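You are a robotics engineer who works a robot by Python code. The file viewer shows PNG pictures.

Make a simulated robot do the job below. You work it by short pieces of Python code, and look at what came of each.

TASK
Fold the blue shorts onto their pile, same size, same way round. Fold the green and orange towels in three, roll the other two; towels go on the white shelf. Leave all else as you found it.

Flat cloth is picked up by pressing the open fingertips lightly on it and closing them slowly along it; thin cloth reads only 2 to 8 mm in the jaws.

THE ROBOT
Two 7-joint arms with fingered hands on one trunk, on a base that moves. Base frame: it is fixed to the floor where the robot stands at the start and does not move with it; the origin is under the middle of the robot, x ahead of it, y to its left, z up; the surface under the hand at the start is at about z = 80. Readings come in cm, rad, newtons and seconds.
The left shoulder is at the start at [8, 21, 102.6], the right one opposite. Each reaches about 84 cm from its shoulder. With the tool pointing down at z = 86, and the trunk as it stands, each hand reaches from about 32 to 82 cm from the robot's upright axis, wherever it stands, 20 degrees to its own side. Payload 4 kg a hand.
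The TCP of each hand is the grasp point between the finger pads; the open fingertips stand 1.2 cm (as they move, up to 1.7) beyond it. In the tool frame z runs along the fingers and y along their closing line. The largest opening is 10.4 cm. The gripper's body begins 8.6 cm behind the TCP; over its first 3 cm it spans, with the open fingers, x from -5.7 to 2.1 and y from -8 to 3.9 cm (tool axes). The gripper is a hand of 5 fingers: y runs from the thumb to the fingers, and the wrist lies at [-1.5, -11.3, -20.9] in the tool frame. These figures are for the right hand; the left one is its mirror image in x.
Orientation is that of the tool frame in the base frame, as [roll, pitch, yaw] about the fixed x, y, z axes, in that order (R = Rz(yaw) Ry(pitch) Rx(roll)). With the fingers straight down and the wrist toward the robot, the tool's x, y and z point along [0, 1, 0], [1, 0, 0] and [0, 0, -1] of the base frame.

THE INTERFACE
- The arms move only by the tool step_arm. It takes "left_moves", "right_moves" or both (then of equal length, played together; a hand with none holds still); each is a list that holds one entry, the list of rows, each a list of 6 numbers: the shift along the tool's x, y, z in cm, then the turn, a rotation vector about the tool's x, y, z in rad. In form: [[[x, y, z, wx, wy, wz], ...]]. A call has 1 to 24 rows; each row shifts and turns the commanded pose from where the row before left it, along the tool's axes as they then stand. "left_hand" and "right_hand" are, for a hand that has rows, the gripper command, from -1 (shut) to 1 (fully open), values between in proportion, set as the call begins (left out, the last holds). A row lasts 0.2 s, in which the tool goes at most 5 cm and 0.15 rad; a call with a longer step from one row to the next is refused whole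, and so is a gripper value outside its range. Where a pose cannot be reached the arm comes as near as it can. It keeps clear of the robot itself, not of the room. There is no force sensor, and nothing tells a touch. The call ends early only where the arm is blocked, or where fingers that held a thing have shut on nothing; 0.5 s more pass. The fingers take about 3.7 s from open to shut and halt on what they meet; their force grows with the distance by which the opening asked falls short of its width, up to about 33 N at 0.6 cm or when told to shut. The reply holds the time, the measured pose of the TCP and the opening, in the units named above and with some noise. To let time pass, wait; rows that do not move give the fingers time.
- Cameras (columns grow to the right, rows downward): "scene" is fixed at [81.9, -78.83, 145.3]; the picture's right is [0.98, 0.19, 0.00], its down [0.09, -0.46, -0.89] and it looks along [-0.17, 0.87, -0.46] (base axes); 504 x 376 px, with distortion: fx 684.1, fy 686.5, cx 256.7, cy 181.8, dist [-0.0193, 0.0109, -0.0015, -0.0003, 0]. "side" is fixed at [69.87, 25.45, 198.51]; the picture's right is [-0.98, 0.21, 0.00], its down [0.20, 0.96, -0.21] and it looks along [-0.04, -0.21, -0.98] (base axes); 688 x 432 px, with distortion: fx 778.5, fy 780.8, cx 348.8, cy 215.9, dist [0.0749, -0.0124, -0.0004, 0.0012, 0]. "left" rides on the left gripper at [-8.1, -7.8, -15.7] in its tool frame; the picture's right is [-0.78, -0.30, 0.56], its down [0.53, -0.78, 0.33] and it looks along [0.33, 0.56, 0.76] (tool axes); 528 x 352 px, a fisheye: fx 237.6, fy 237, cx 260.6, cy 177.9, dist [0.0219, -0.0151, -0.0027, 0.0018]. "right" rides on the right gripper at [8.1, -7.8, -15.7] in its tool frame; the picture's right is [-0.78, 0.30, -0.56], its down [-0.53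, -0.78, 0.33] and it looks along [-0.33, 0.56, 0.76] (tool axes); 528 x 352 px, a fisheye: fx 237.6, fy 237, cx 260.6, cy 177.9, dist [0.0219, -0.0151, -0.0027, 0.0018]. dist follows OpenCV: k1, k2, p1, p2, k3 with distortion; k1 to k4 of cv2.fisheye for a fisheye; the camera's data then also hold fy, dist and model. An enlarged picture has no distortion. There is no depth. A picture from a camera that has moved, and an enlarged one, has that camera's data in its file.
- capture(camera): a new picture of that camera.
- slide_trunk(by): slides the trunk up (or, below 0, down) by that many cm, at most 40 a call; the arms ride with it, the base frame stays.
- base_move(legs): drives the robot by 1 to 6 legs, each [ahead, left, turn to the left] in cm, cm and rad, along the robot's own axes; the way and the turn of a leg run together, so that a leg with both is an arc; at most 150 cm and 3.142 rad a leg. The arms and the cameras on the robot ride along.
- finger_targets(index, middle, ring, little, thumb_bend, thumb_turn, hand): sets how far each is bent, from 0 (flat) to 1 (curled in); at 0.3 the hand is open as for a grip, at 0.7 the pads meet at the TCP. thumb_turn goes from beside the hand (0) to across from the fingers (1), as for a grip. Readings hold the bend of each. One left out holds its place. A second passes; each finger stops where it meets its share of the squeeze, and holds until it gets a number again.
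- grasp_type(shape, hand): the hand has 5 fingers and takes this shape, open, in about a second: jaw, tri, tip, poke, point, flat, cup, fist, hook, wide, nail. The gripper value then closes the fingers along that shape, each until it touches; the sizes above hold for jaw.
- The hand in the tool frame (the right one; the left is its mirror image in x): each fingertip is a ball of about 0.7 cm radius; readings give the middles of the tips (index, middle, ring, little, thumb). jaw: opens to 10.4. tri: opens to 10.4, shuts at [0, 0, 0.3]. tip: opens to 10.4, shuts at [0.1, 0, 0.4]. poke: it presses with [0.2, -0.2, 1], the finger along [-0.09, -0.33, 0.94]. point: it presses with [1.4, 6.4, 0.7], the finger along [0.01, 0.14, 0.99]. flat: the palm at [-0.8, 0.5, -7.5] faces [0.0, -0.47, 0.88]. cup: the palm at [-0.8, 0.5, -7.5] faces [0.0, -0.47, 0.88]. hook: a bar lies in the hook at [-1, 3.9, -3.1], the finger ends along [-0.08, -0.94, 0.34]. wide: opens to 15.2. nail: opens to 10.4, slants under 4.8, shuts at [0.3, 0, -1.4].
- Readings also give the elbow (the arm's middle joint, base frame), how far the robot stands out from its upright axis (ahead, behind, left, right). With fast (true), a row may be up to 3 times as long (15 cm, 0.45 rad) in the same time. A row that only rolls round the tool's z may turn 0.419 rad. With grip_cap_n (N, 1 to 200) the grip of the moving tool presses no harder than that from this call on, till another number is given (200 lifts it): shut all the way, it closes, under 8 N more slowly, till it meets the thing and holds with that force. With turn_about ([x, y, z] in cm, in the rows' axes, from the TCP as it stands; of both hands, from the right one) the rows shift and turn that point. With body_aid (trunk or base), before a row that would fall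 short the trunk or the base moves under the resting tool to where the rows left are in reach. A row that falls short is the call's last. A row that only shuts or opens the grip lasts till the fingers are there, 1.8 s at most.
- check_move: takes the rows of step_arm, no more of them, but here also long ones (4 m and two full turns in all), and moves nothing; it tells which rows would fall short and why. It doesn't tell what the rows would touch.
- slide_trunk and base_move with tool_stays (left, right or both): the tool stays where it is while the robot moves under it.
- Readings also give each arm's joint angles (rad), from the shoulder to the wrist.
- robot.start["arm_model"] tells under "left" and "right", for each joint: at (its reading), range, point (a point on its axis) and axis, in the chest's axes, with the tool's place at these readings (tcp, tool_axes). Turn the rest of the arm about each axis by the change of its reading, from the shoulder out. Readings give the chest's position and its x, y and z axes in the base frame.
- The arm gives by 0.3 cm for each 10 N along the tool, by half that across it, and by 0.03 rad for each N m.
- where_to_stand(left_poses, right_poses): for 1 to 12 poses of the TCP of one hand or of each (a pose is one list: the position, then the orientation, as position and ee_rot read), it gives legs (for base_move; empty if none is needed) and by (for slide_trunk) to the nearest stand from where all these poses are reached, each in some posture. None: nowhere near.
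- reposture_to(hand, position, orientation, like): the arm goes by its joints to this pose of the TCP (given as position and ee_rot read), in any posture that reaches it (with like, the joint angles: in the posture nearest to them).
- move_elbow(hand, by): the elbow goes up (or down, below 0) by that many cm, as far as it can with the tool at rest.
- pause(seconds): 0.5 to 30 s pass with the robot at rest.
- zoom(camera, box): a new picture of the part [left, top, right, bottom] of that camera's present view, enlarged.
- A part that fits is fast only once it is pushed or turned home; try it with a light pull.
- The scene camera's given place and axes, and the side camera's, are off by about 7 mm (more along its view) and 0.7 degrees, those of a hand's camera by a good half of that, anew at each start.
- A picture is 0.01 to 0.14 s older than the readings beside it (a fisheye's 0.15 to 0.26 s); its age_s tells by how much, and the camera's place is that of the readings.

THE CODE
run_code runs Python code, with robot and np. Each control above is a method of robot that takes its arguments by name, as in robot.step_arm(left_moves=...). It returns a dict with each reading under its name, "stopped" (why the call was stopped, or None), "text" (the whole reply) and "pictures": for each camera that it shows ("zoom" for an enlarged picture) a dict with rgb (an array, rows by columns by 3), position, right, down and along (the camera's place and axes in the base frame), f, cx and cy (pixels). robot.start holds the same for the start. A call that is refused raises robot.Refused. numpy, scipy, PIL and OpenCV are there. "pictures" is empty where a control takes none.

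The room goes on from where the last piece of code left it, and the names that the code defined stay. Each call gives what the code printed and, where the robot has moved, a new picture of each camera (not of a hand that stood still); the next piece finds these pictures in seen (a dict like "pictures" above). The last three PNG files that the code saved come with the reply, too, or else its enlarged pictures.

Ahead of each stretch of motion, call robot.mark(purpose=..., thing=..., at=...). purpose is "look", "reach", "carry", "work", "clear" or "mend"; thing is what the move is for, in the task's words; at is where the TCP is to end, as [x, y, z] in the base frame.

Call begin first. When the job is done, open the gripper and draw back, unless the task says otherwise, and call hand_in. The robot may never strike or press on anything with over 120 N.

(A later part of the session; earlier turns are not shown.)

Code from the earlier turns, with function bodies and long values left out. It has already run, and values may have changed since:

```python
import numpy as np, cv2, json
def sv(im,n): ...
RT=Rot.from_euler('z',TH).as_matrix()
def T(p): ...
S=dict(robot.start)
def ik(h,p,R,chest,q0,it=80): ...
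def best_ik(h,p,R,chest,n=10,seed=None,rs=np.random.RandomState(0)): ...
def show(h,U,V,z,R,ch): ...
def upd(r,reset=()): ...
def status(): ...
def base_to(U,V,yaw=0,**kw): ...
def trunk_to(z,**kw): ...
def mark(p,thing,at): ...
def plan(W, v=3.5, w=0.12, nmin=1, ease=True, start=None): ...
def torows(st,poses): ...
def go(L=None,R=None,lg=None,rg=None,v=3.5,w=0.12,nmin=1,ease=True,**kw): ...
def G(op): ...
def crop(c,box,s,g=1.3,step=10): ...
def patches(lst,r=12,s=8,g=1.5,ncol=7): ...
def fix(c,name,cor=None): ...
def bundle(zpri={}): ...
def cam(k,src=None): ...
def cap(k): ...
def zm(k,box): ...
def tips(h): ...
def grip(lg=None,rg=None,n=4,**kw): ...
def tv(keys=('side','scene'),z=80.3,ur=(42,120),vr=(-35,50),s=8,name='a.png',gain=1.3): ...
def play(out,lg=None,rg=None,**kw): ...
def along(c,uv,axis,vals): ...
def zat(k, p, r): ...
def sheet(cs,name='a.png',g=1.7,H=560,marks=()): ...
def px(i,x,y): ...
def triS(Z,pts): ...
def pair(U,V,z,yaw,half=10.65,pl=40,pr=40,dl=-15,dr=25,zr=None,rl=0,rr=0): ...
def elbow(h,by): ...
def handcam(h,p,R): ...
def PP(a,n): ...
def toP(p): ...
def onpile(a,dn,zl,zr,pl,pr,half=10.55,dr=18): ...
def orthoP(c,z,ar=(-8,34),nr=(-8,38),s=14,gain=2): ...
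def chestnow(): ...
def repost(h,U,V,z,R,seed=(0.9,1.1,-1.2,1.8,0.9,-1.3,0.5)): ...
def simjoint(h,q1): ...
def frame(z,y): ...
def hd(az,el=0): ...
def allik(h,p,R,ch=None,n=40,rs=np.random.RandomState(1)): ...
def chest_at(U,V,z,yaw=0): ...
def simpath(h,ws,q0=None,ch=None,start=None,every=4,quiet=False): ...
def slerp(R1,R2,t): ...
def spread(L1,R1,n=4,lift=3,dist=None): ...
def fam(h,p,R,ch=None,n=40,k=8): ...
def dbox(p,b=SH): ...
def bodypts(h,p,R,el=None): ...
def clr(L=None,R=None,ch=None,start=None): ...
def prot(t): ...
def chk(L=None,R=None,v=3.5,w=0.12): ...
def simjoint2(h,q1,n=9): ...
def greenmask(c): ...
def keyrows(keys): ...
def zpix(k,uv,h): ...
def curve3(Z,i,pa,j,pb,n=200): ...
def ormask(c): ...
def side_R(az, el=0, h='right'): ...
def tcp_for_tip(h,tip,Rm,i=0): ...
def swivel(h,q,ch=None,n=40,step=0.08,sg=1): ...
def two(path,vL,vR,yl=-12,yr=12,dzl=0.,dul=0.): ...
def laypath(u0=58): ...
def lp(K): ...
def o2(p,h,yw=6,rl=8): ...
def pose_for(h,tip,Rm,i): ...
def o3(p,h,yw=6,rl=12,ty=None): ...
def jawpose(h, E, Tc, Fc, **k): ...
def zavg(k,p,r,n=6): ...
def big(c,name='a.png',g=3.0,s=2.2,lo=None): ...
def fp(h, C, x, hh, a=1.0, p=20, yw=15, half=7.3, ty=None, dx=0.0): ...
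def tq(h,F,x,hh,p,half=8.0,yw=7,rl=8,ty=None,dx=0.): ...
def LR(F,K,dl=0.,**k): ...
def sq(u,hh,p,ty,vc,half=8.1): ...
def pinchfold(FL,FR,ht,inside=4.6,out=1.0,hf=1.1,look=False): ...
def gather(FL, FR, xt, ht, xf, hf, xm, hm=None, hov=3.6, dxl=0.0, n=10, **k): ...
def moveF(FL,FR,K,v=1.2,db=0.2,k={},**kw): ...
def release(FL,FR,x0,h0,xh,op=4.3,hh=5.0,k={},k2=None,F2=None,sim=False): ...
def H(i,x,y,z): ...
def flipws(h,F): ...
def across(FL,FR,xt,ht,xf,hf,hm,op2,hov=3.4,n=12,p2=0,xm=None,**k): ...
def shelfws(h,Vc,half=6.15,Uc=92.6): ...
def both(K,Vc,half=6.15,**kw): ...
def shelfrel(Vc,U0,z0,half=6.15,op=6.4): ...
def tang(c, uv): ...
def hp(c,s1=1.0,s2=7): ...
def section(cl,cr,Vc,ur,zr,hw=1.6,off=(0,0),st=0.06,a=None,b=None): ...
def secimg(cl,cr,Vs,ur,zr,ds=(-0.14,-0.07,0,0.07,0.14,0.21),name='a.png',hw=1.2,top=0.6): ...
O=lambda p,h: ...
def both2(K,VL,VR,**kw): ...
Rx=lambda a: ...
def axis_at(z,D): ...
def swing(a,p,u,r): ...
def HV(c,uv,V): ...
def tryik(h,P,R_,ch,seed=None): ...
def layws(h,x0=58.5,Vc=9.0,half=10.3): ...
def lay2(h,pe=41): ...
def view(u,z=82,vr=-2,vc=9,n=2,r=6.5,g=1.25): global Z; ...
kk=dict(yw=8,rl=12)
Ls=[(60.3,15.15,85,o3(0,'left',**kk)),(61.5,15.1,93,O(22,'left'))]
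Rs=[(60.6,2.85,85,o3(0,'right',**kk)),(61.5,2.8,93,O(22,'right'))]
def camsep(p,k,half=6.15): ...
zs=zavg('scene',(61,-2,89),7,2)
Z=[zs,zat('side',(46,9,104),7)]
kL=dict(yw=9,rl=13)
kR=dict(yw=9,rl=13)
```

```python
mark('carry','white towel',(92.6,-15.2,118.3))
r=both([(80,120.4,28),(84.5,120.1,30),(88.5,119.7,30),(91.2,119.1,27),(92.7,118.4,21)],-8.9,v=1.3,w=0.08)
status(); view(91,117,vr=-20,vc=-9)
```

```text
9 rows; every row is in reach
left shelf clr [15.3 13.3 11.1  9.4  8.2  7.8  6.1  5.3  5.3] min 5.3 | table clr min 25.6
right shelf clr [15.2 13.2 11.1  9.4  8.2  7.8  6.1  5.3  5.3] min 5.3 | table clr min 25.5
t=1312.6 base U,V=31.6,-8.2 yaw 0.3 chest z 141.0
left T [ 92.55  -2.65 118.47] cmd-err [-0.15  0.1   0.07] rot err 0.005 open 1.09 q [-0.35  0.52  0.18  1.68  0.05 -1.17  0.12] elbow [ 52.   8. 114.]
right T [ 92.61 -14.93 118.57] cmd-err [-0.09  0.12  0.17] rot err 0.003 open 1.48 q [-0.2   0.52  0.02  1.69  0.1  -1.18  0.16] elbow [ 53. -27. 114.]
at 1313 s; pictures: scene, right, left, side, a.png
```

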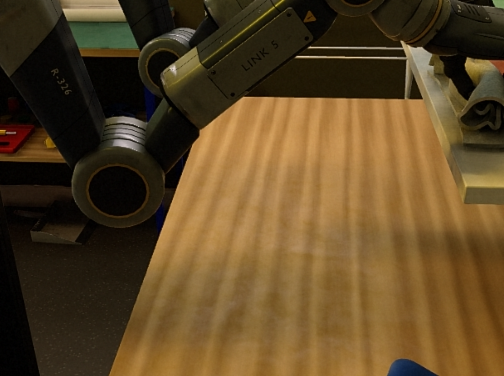

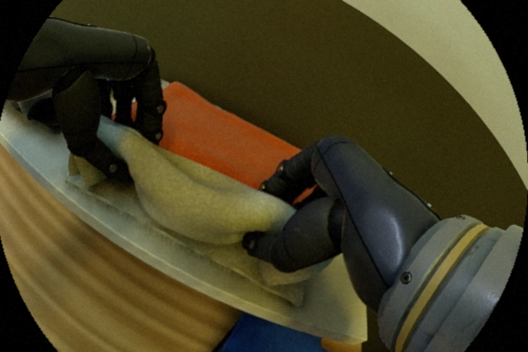

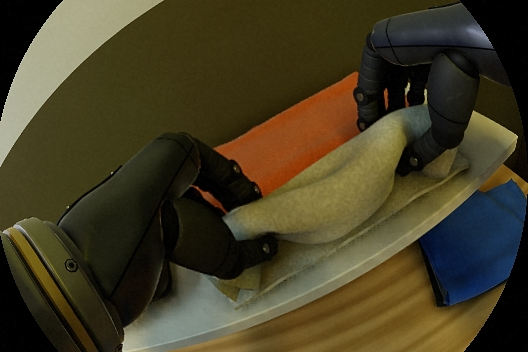

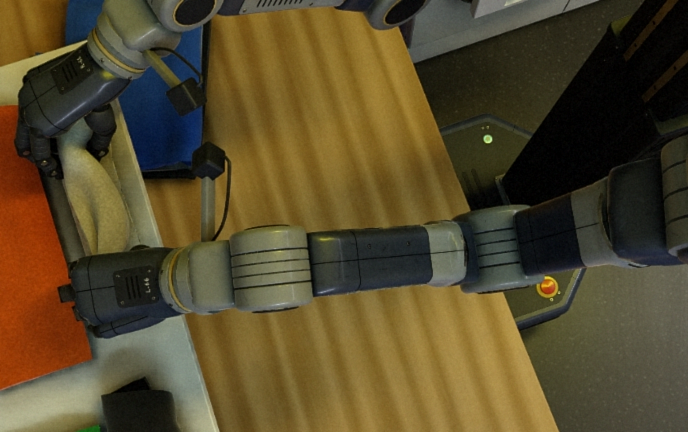

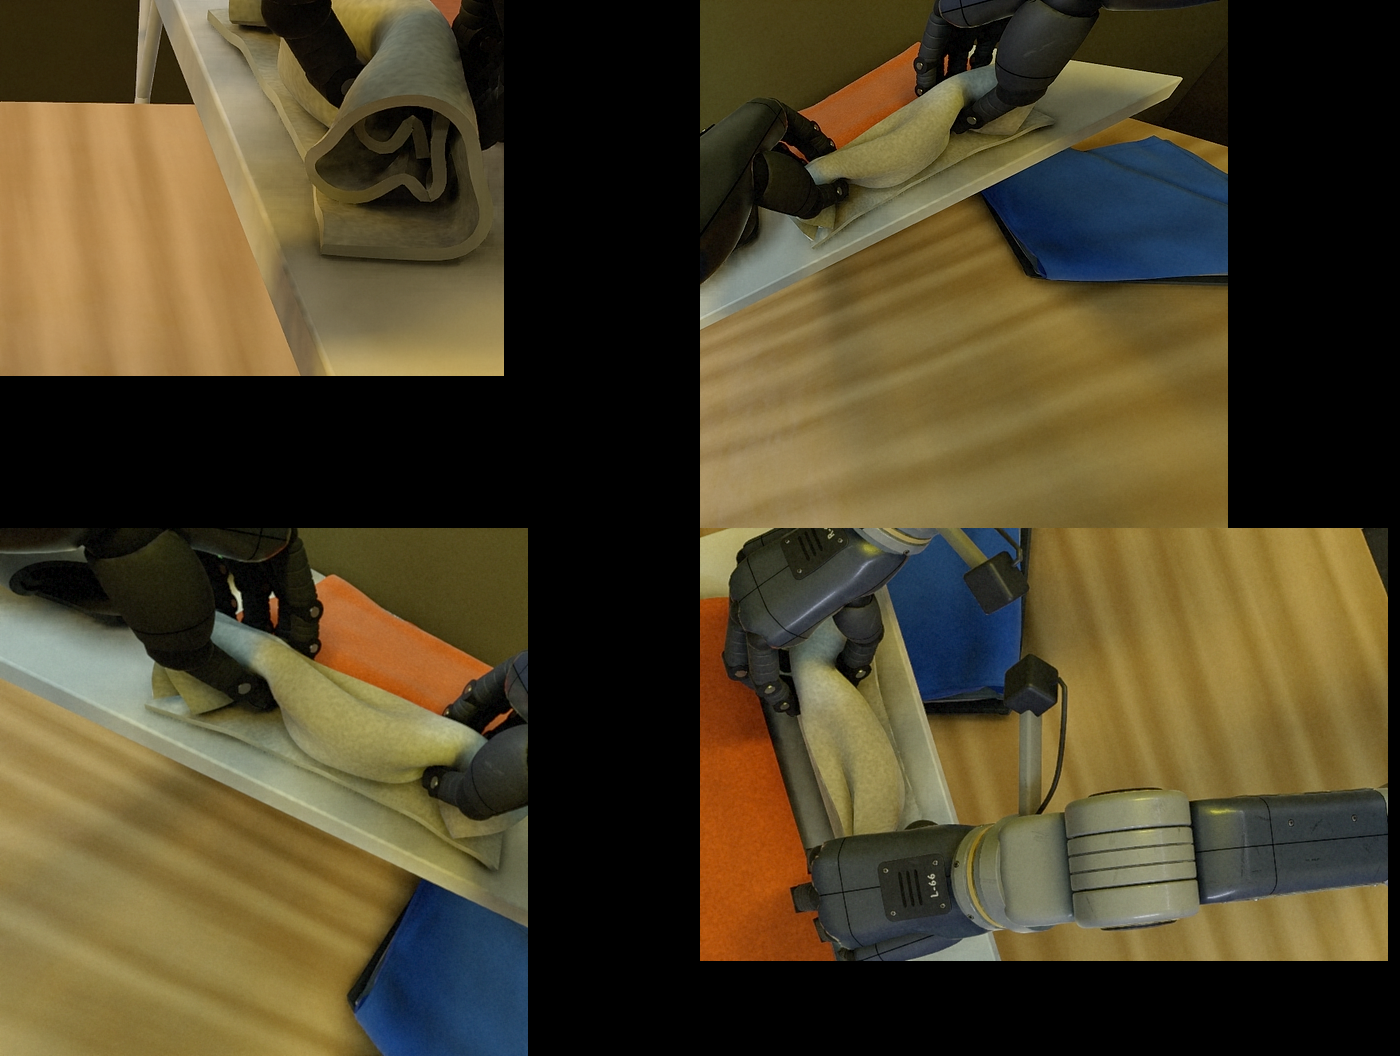

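```python
r=both([(93.0,117.9,20)],-8.9,v=0.6,w=0.05)
mark('clear','white towel',(82,-15.5,126))
r=both([(92.7,118.1,14)],-8.9,lg=G(7.8),rg=G(7.8),nmin=12,ease=False)
status(); view(91,117,vr=-20,vc=-9)
```

```text
2 rows; every row is in reach
left shelf clr [5.  4.8] min 4.8 | table clr min 28.7
right shelf clr [5.  4.8] min 4.8 | table clr min 28.5
3 rows; every row is in reach
left shelf clr [5.1 5.3 5.5] min 5.1 | table clr min 29.2
right shelf clr [5.1 5.3 5.5] min 5.1 | table clr min 29.0
t=1316.5 base U,V=31.6,-8.2 yaw 0.3 chest z 141.0
left T [ 92.62  -2.62 118.1 ] cmd-err [-0.08  0.13  0.  ] rot err 0.006 open 8.04 q [-0.33  0.61  0.18  1.61  0.06 -1.31  0.1 ] elbow [ 54.   7. 115.]
right T [ 92.6  -14.8  118.18] cmd-err [-0.1   0.25  0.08] rot err 0.006 open 7.81 q [-0.18  0.6   0.02  1.62  0.13 -1.32  0.15] elbow [ 55. -26. 115.]
at 1316 s; pictures: scene, right, left, side, a.png
```

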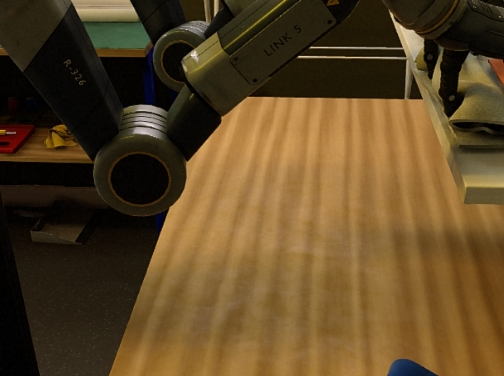

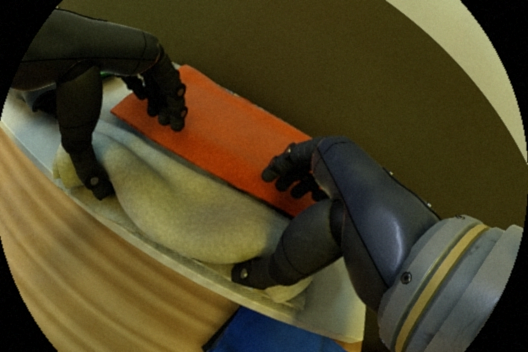

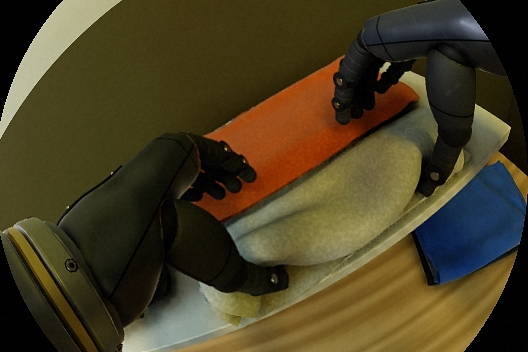

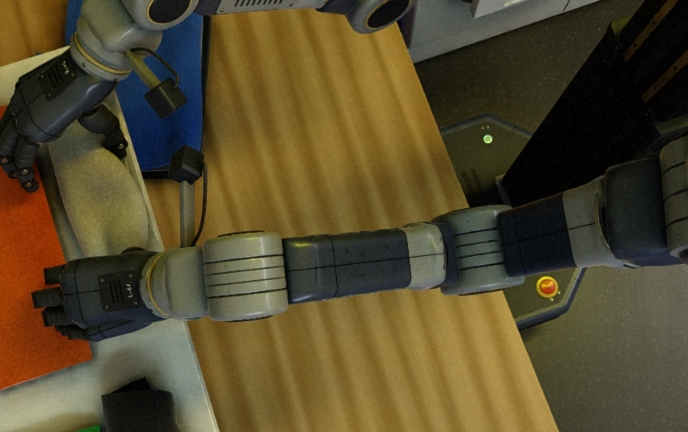

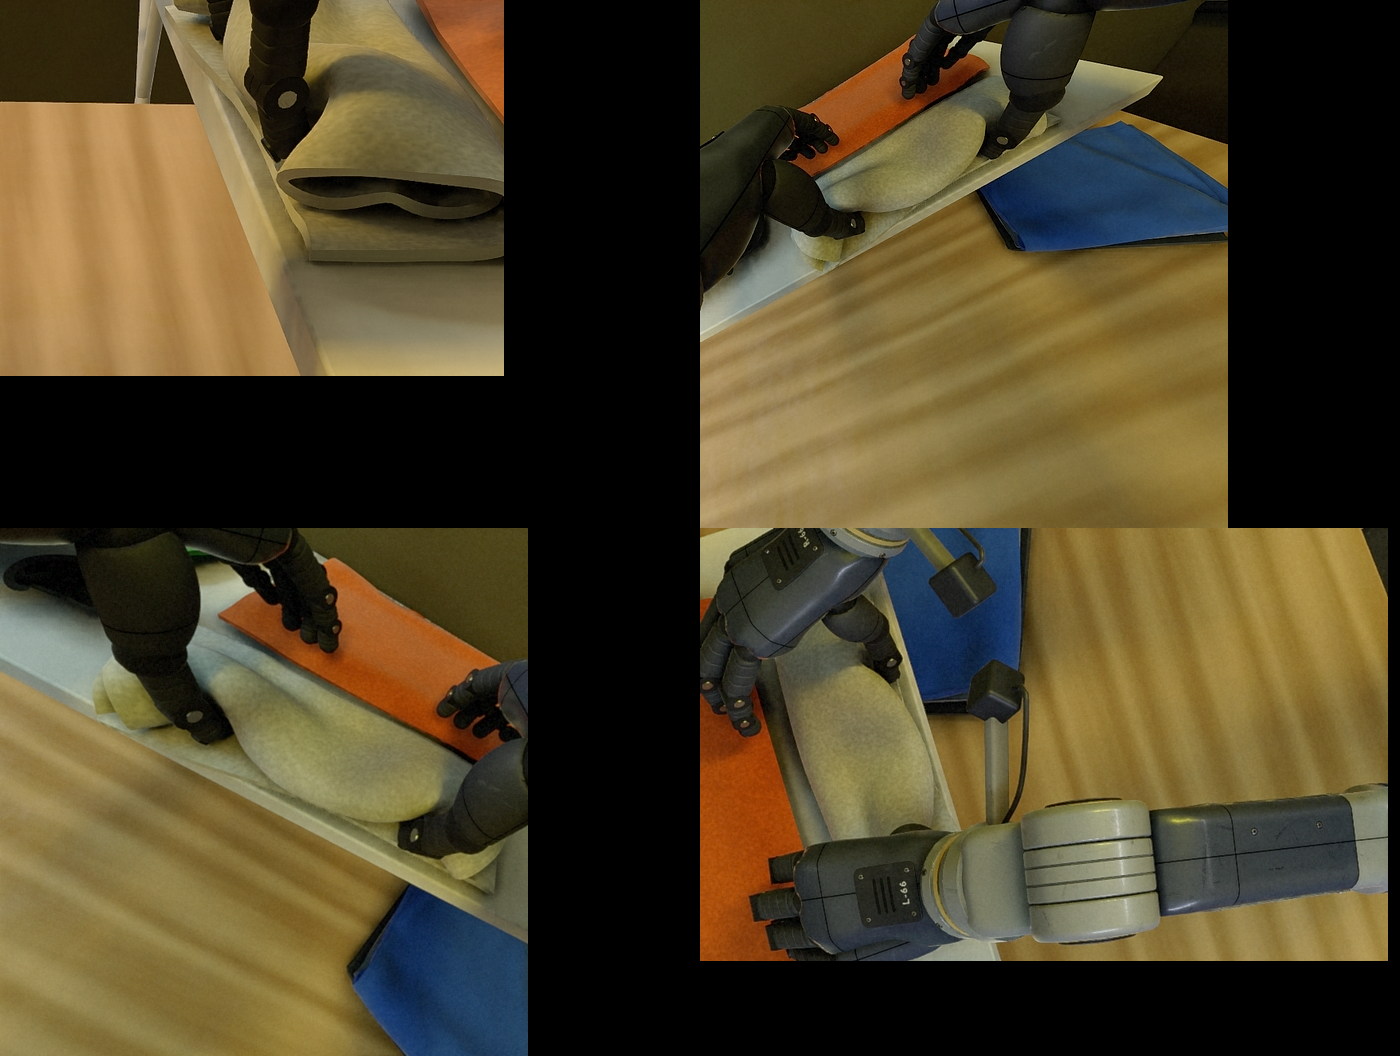

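```python
zl=zavg('left',(91,-9,116.5),14,2); zr=zavg('right',(91,-9,116.5),14,2); zsd=zat('side',(91,-9,116),16)
tv([zl,zr,zsd,zsd],z=115.2,ur=(82,102),vr=(-26,8),s=20,gain=1.5)
secimg(zl,zr,[-14,-11.5,-9,-6.5,-4],(85,99),(114,121),name='b.png')
print(tips('left').round(1)); print(tips('right').round(1))
```

```text
[[ 97.1  -3.8 118.9]
 [ 97.3  -2.1 118.6]
 [ 97.4  -0.4 118.6]
 [ 97.6   1.3 119.7]
 [ 88.1  -2.2 116.6]]
[[ 97.  -13.7 119. ]
 [ 97.2 -15.3 118.6]
 [ 97.6 -17.  118.5]
 [ 97.4 -18.8 119.8]
 [ 88.1 -15.2 116.7]]
at 1316 s; pictures: a.png, b.png
```

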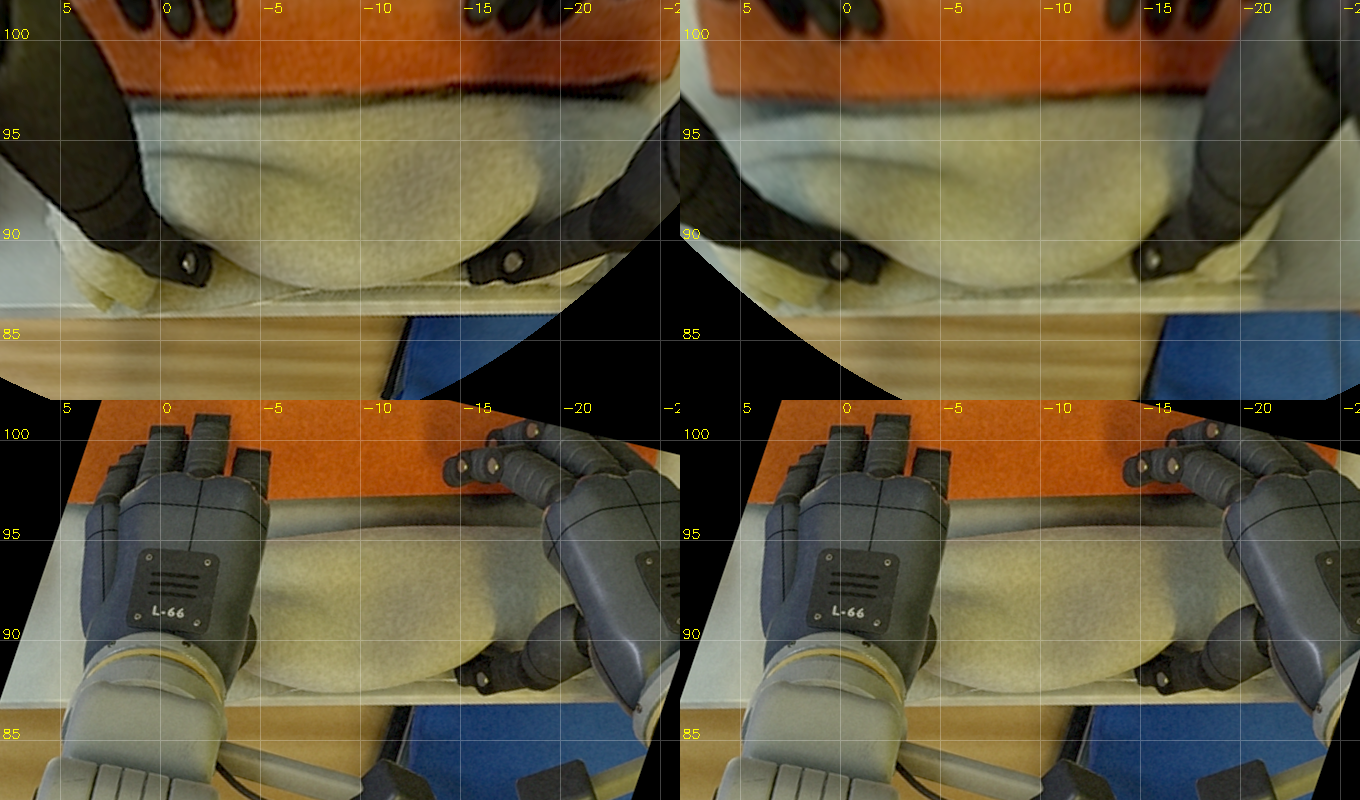

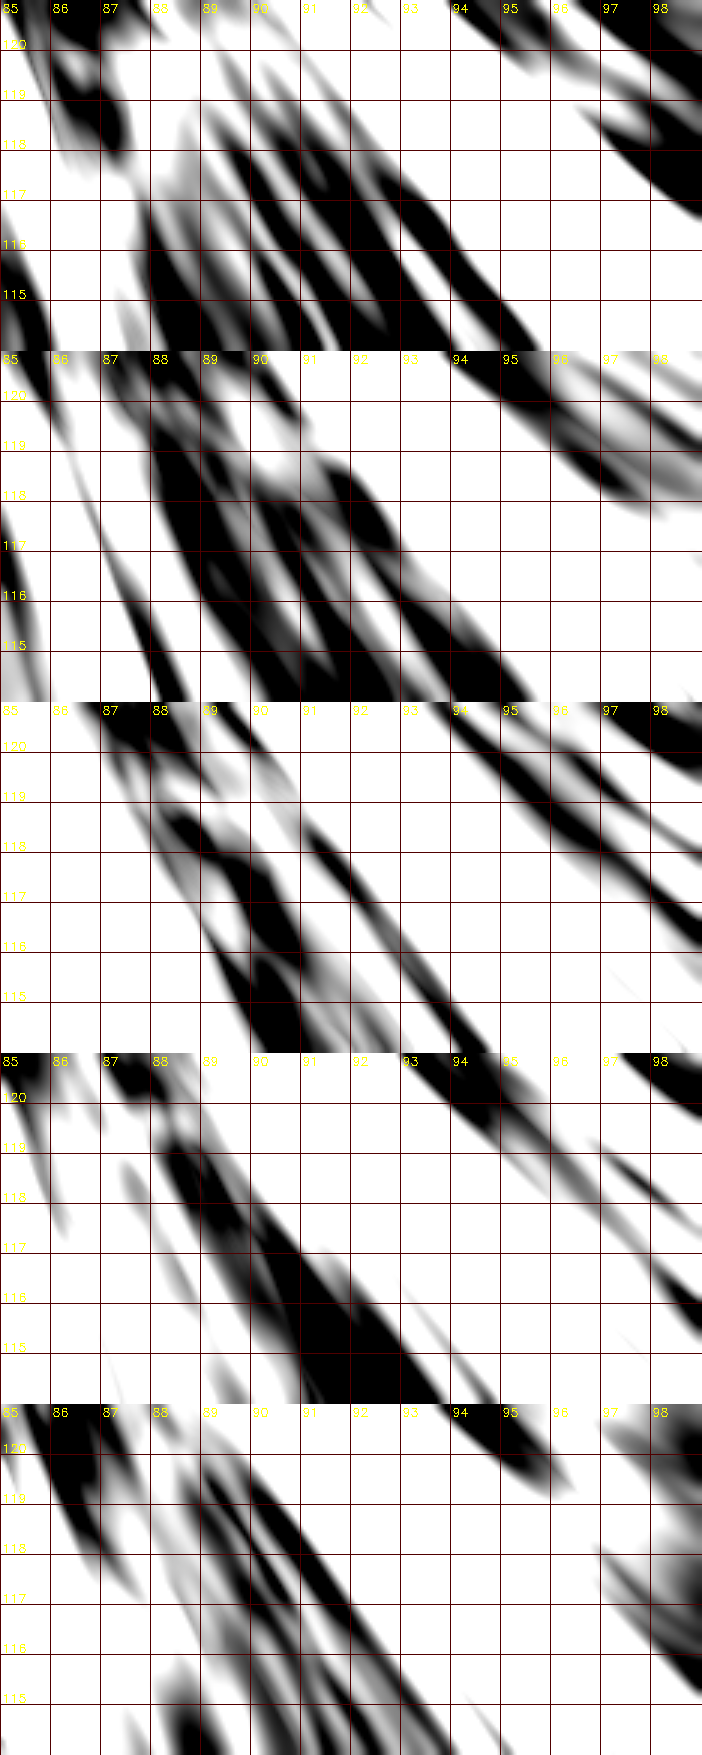

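```python
def thumbpose(h,p,pitch):
    Rm=O(pitch,h); Rc=O(14,h)
    tcp=T(np.array(S[h+'_position'])) if (h+'_position') in S else None
    off=(RT.T@Rc).T@(tips(h)[4]-tcp)
    return (*(np.array(p)-RT.T@Rm@off),Rm)
print([k for k in S if k.startswith('left')])
Ls=[thumbpose('left',p,22) for p in ((88.2,-2.2,115.8),(89.9,-2.2,115.8))]
Rs=[thumbpose('right',p,22) for p in ((88.6,-15.2,115.8),(89.9,-15.2,115.8))]
print([np.round(a[:3],2) for a in Ls+Rs]); print(chk(L=Ls,R=Rs),clr(L=Ls,R=Rs))
```

```text
['left_position', 'left_ee_rot', 'left_opening', 'left_shape', 'left_bend', 'left_fingertips', 'left_joint angles', 'left_elbow', "left joints allow a turn about the tool's z of", 'left hand out of reach, approached as far as the arm can']
[array([ 92.45,  -2.4 , 117.85]), array([ 94.15,  -2.4 , 117.85]), array([ 92.84, -14.99, 117.83]), array([ 94.14, -14.99, 117.83])]
4 rows; every row is in reach
left shelf clr [5.3 4.9 4.6 4.6] min 4.6 | table clr min 28.4
right shelf clr [5.3 4.8 4.6 4.6] min 4.6 | table clr min 28.3
True 4.584043798099415
at 1316 s; pictures: scene, side
```

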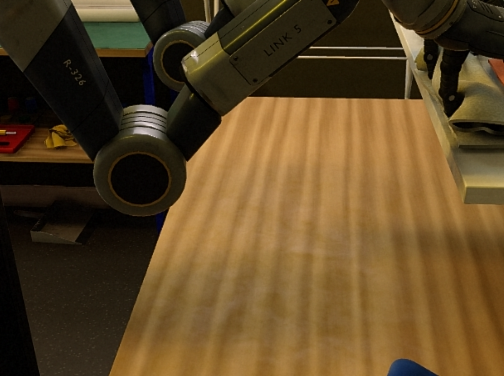

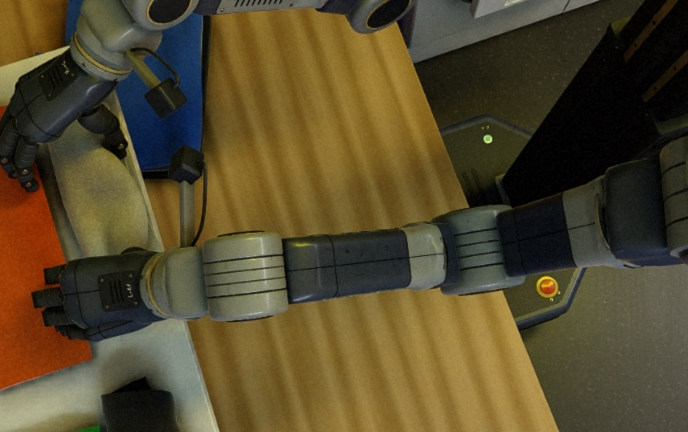

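```python
Ls=[(a[0]+0.08,a[1]-0.13,a[2],a[3]) for a in Ls]; Rs=[(a[0]+0.1,a[1]-0.22,a[2]-0.05,a[3]) for a in Rs]
mark('carry','white towel',Rs[-1][:3])
go(L=Ls,R=Rs,v=0.45,w=0.05)
status(); print(tips('left')[4],tips('right')[4]); view(91.5,117,vr=-20,vc=-9)
```

```text
t=1318.8 base U,V=31.6,-8.2 yaw 0.3 chest z 141.0
left T [ 94.01  -2.48 118.25] cmd-err [-0.22  0.05  0.4 ] rot err 0.006 open 7.9 q [-0.33  0.55  0.18  1.62  0.06 -1.13  0.1 ] elbow [ 53.   8. 114.]
right T [ 94.04 -14.98 118.09] cmd-err [-0.19  0.23  0.31] rot err 0.005 open 7.81 q [-0.19  0.54  0.02  1.63  0.11 -1.12  0.14] elbow [ 53. -27. 114.]
[ 89.59  -2.39 116.31] [ 89.69 -15.03 116.08]
at 1319 s; pictures: scene, right, left, side, a.png
```

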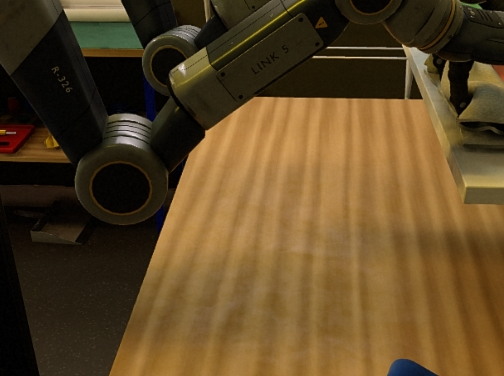

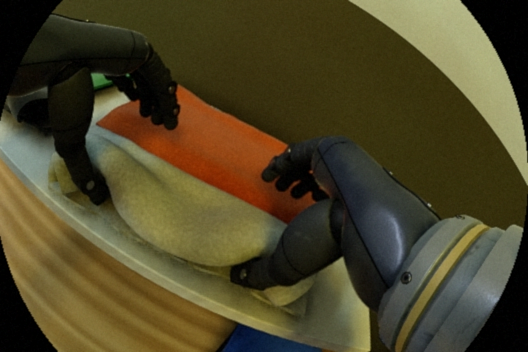

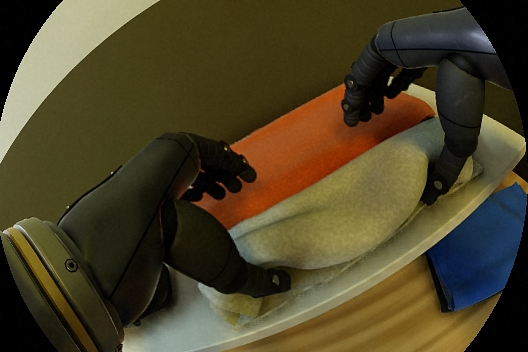

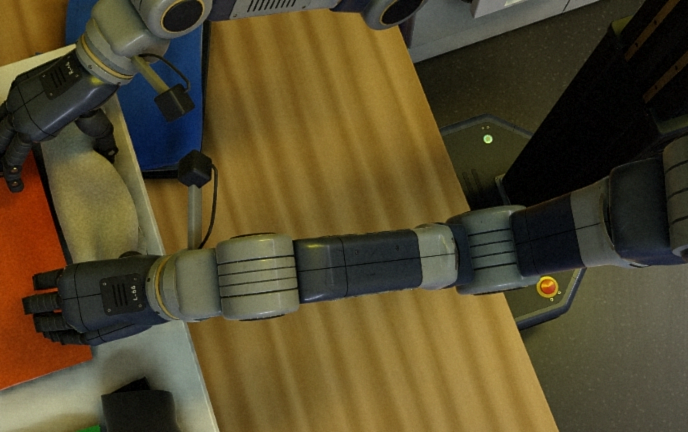

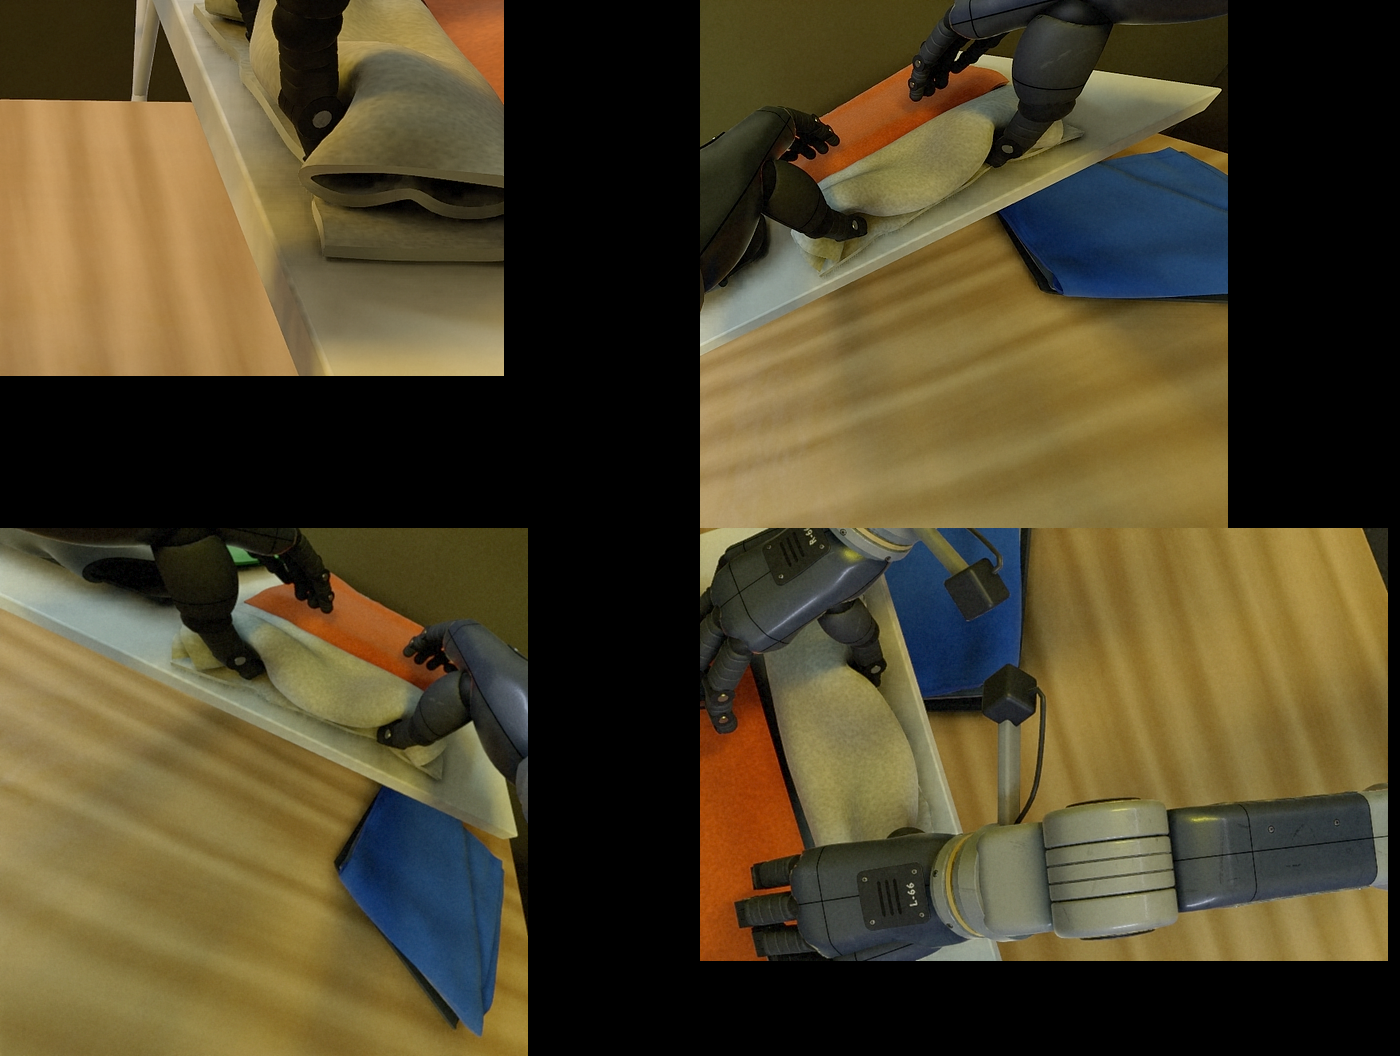

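```python
mark('clear','white towel',(79,-19,127))
l0=Ls[-1]; r0=Rs[-1]
def off(a,du,dv,dz,R=None): return (a[0]+du,a[1]+dv,a[2]+dz,a[3] if R is None else R)
L2=[off(l0,-0.2,0,0.9),off(l0,-1.6,0,2.0),off(l0,-2.6,0.3,6.0),(79,1.5,128,O(22,'left'))]
R2=[off(r0,-0.2,0,0.9),off(r0,-1.6,0,2.0),off(r0,-2.6,-0.3,6.0),(79,-19.5,128,O(22,'right'))]
if chk(L=L2,R=R2) and clr(L=L2,R=R2)>2: go(L=L2,R=R2,v=1.5,w=0.08,lg=1,rg=1)
status(); view(92,117,vr=-20,vc=-9)
```

```text
8 rows; every row is in reach
left shelf clr [ 5.8  8.  10.9 12.6 14.4 15.3 16.1 16.6] min 5.8 | table clr min 28.5
right shelf clr [ 5.8  7.9 10.8 12.5 14.3 15.3 16.1 16.6] min 5.8 | table clr min 28.3
t=1322.6 base U,V=31.6,-8.2 yaw 0.3 chest z 140.9
left T [ 78.92   1.63 128.  ] cmd-err [-0.08  0.13  0.  ] rot err 0.003 open 9.69 q [-0.34  0.52  0.2   2.26  0.06 -1.74  0.12] elbow [ 52.   8. 114.]
right T [ 78.83 -19.36 128.09] cmd-err [-0.17  0.14  0.09] rot err 0.003 open 9.66 q [-0.14  0.51  0.05  2.27  0.16 -1.74  0.17] elbow [ 52. -27. 114.]
at 1325 s; pictures: scene, right, left, side, a.png
```

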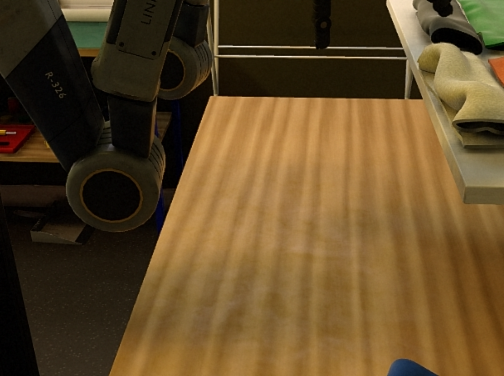

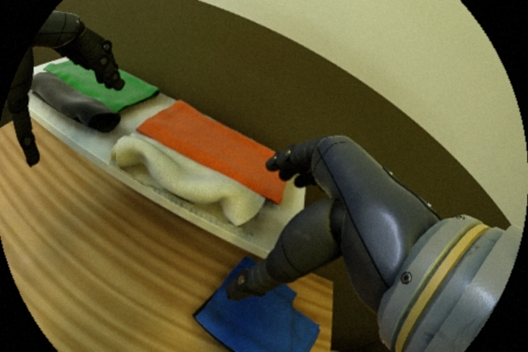

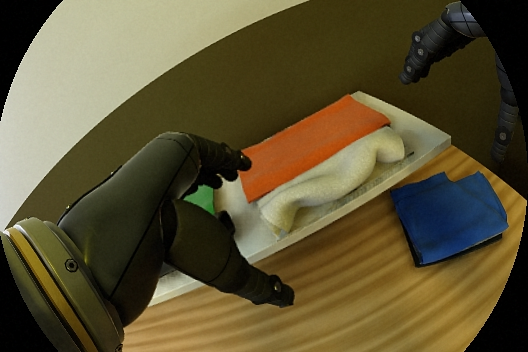

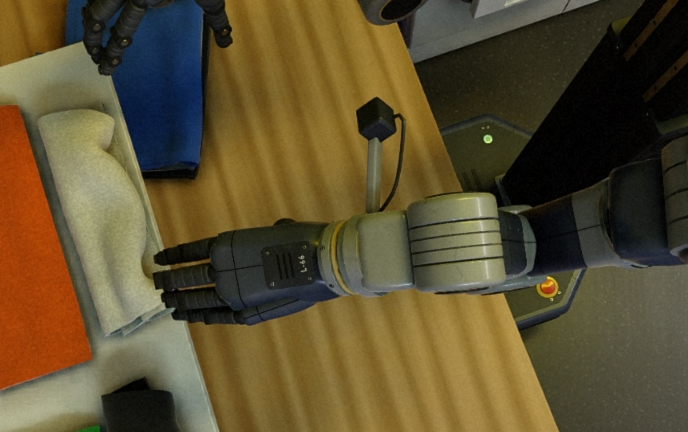

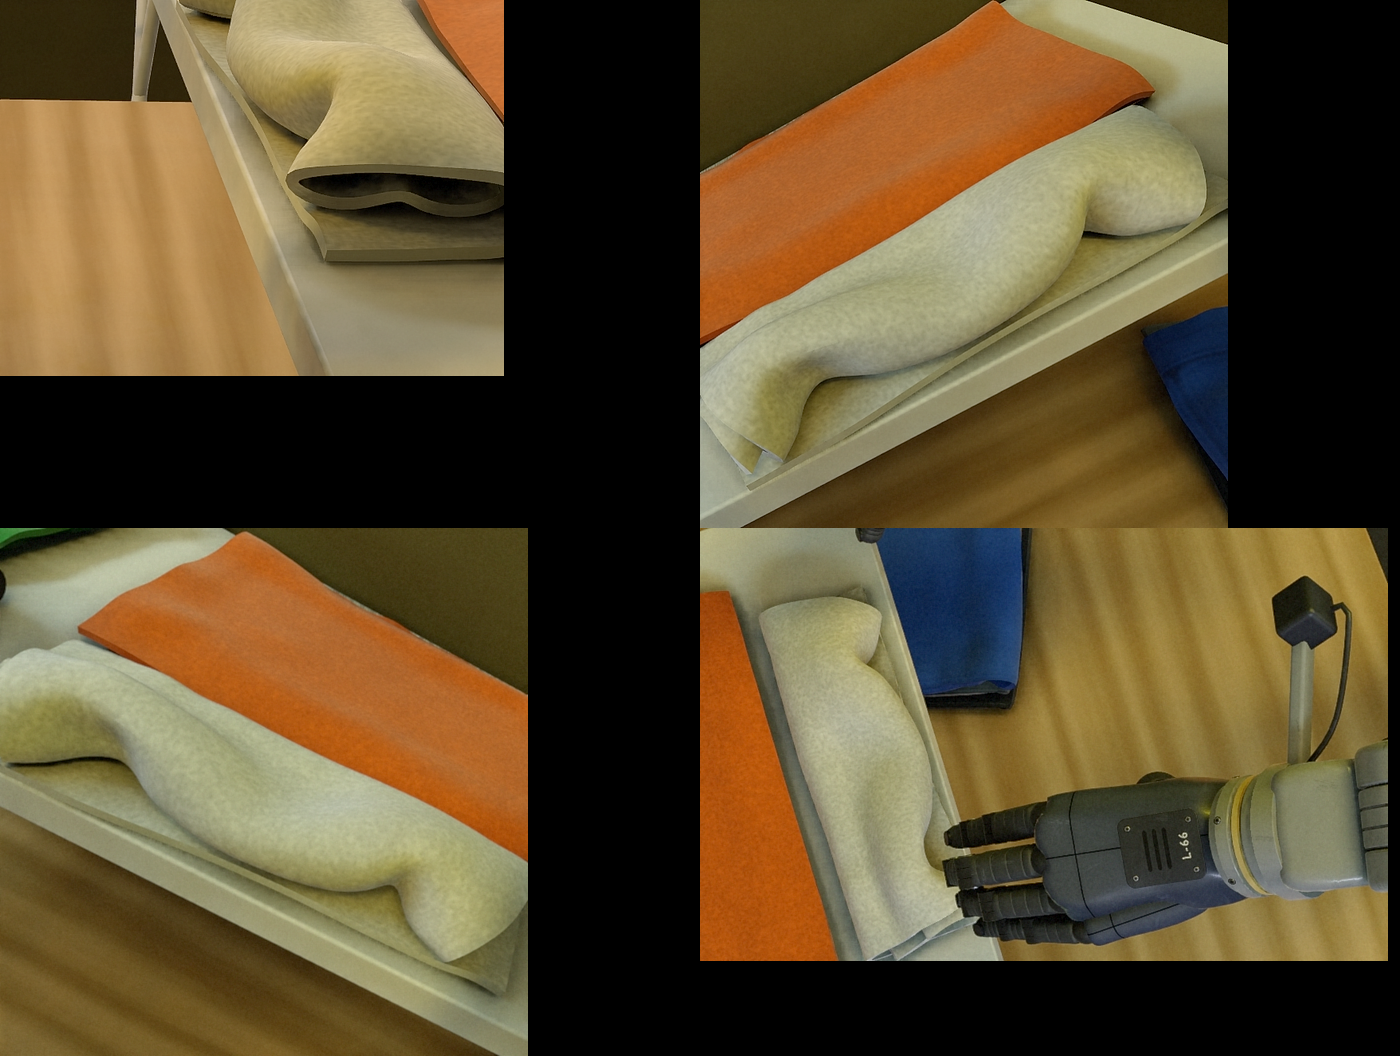

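```python
zl=zavg('left',(91,-9,116.5),16,3); zr=zavg('right',(91,-9,116.5),16,3); zsd=zavg('side',(92,-9,116),15,3)
Z=[zavg('scene',(91,-12,117),9,3),zavg('side',(92,2,116),7,3),zavg('right',(91,2,116.5),8,3),zavg('left',(91,-18,116.5),8,3)]; sheet(Z,g=1.2)
tv([zl,zr,zsd,zsd],z=116,ur=(82,102),vr=(-26,8),s=20,gain=1.2,name='b.png')
```

```text
at 1338 s; pictures: a.png, b.png
```

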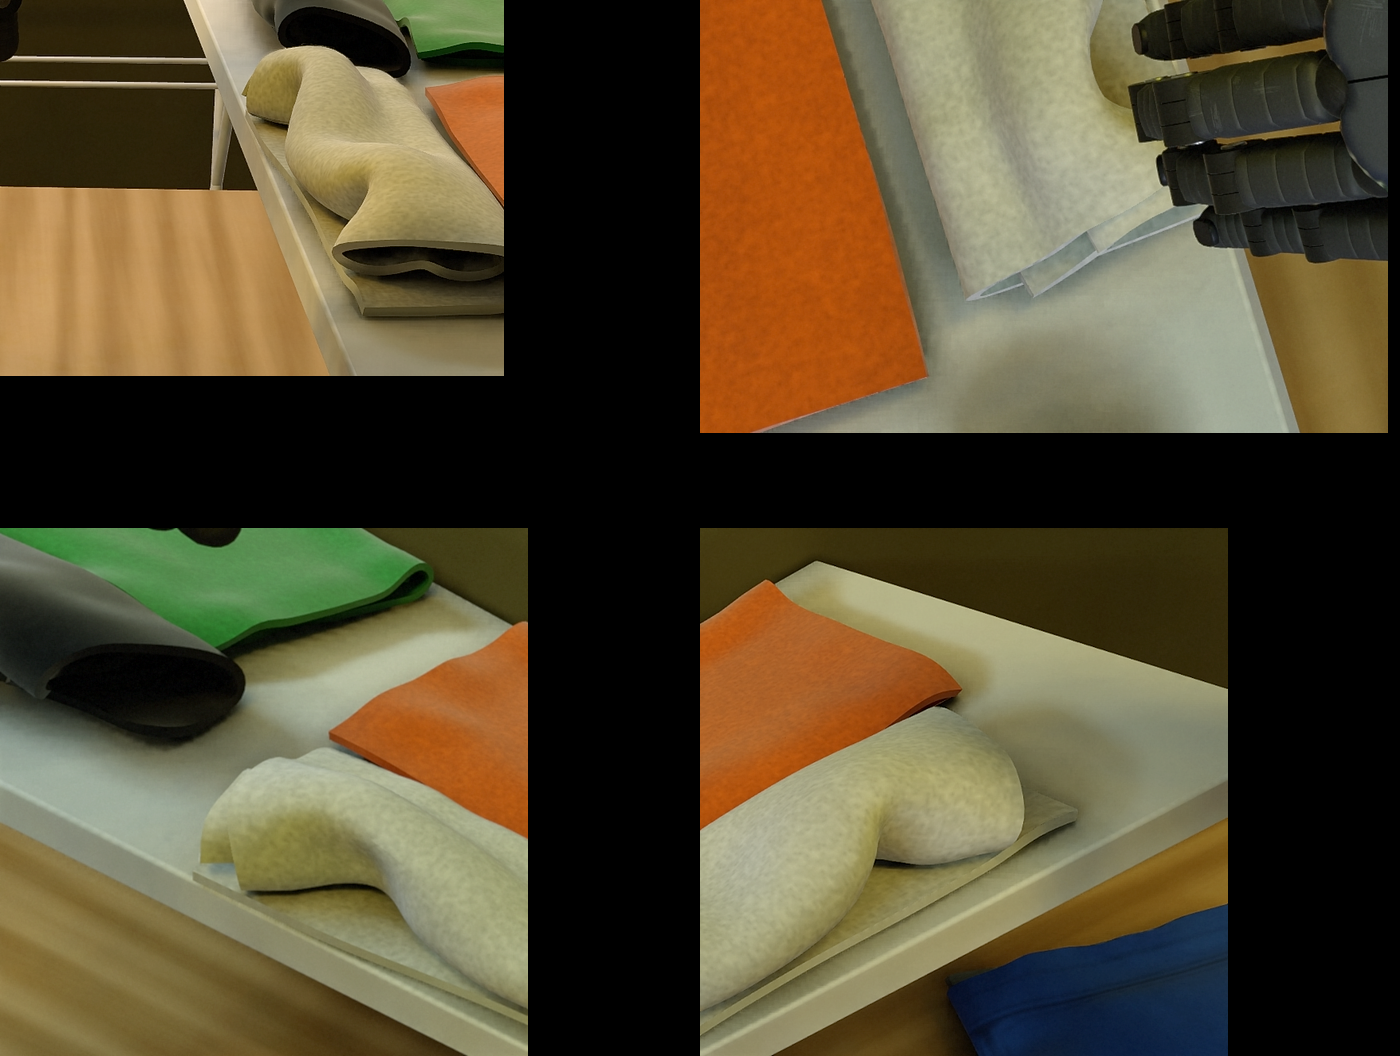

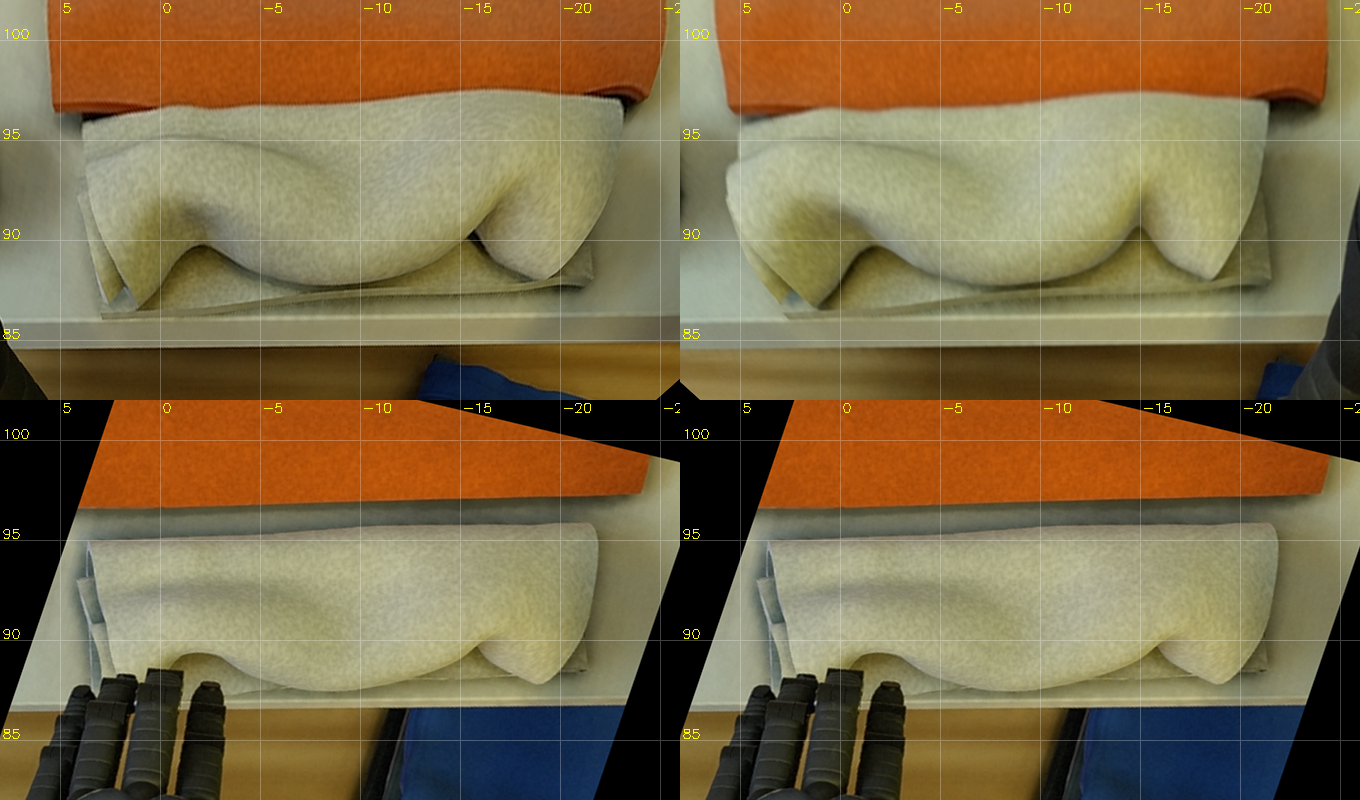

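```python
z2=zavg('side',(92,-9,116),15,2)
print(np.abs(z2['rgb'].astype(float)-zsd['rgb']).mean())
print(T(zl['position']),T(zr['position']))
```

```text
1.5313277655441575
[ 65.32  -1.69 140.86] [ 64.74 -16.01 141.52]
at 1341 s; pictures: 4760_zoom.png, 4762_zoom.png
```

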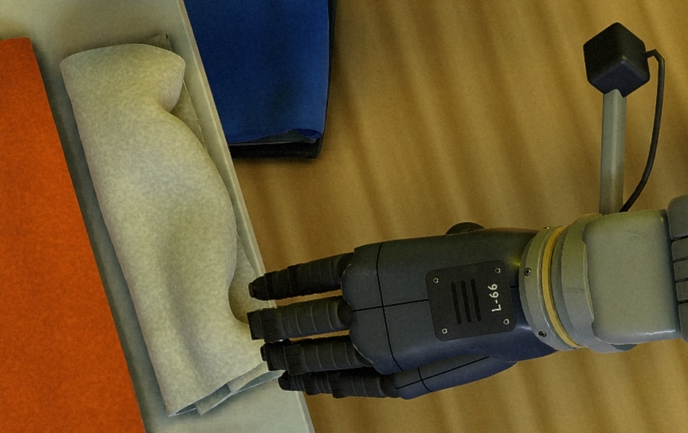

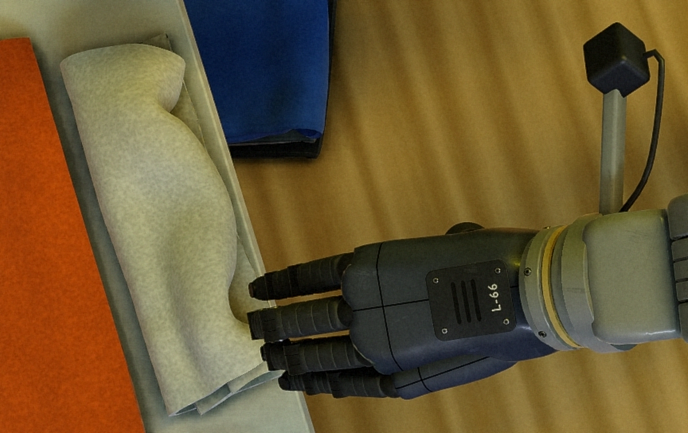

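```python
PP={}
for nm,v in (('L',-0.5),('M',-9),('R',-18)):
    PP[nm]=(zavg('left',(91,v,117),8,3),zavg('right',(91,v,117),8,3))
def sec2(pair,Vc,ur=(85,99),zr=(114,121.5),ds=(-0.2,-0.1,0,0.1,0.2),hw=0.9):
    cl,cr=pair; a=np.clip(hp(cl,0.9,2.5),-.015,.015); b=np.clip(hp(cr,0.9,2.5),-.015,.015)
    ns=[section(cl,cr,Vc,ur,zr,off=(d*0.67,d*0.74),a=a,b=b,hw=hw) for d in ds]
    print(Vc,[round(float(np.percentile(n,99.5)),2) for n in ns])
    n=np.max(ns,0)
    im=cv2.resize((np.clip(n-0.2,0,0.7)/0.7*255).astype(np.uint8),None,fx=2,fy=2); im=cv2.cvtColor(im,cv2.COLOR_GRAY2RGB)
    for u in range(int(ur[0]),int(ur[1])): x=int((u-ur[0])/0.06*2); cv2.line(im,(x,0),(x,im.shape[0]),(80,0,0),1); cv2.putText(im,str(u),(x+2,12),0,0.4,(255,255,0),1)
    for z in range(int(zr[0])+1,int(zr[1])+1): y=int((zr[1]-z)/0.06*2); cv2.line(im,(0,y),(im.shape[1],y),(80,0,0),1); cv2.putText(im,str(z),(2,y-2),0,0.4,(255,255,0),1)
    cv2.putText(im,'V %g'%Vc,(380,30),0,0.6,(0,255,255),2)
    return im
ims=[sec2(PP[k],v) for k,v in (('L',1.2),('L',-0.8),('L',-3.5),('M',-6.5),('M',-9),('M',-12),('R',-15),('R',-17.5),('R',-19.5))]
sv(np.vstack([np.hstack(ims[i:i+3]) for i in (0,3,6)]),'a.png')
```

```text
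1.2 [0.48, 0.56, 0.82, 0.71, 0.43]
-0.8 [0.64, 0.71, 0.78, 0.58, 0.29]
-3.5 [0.47, 0.59, 0.86, 0.73, 0.43]
-6.5 [0.5, 0.65, 0.89, 0.63, 0.55]
-9 [0.29, 0.74, 0.93, 0.79, 0.32]
-12 [0.34, 0.78, 0.91, 0.81, 0.39]
-15 [0.3, 0.61, 0.92, 0.63, 0.32]
-17.5 [0.73, 0.82, 0.92, 0.63, 0.39]
-19.5 [0.66, 0.77, 0.89, 0.75, 0.4]
at 1352 s; pictures: a.png
```

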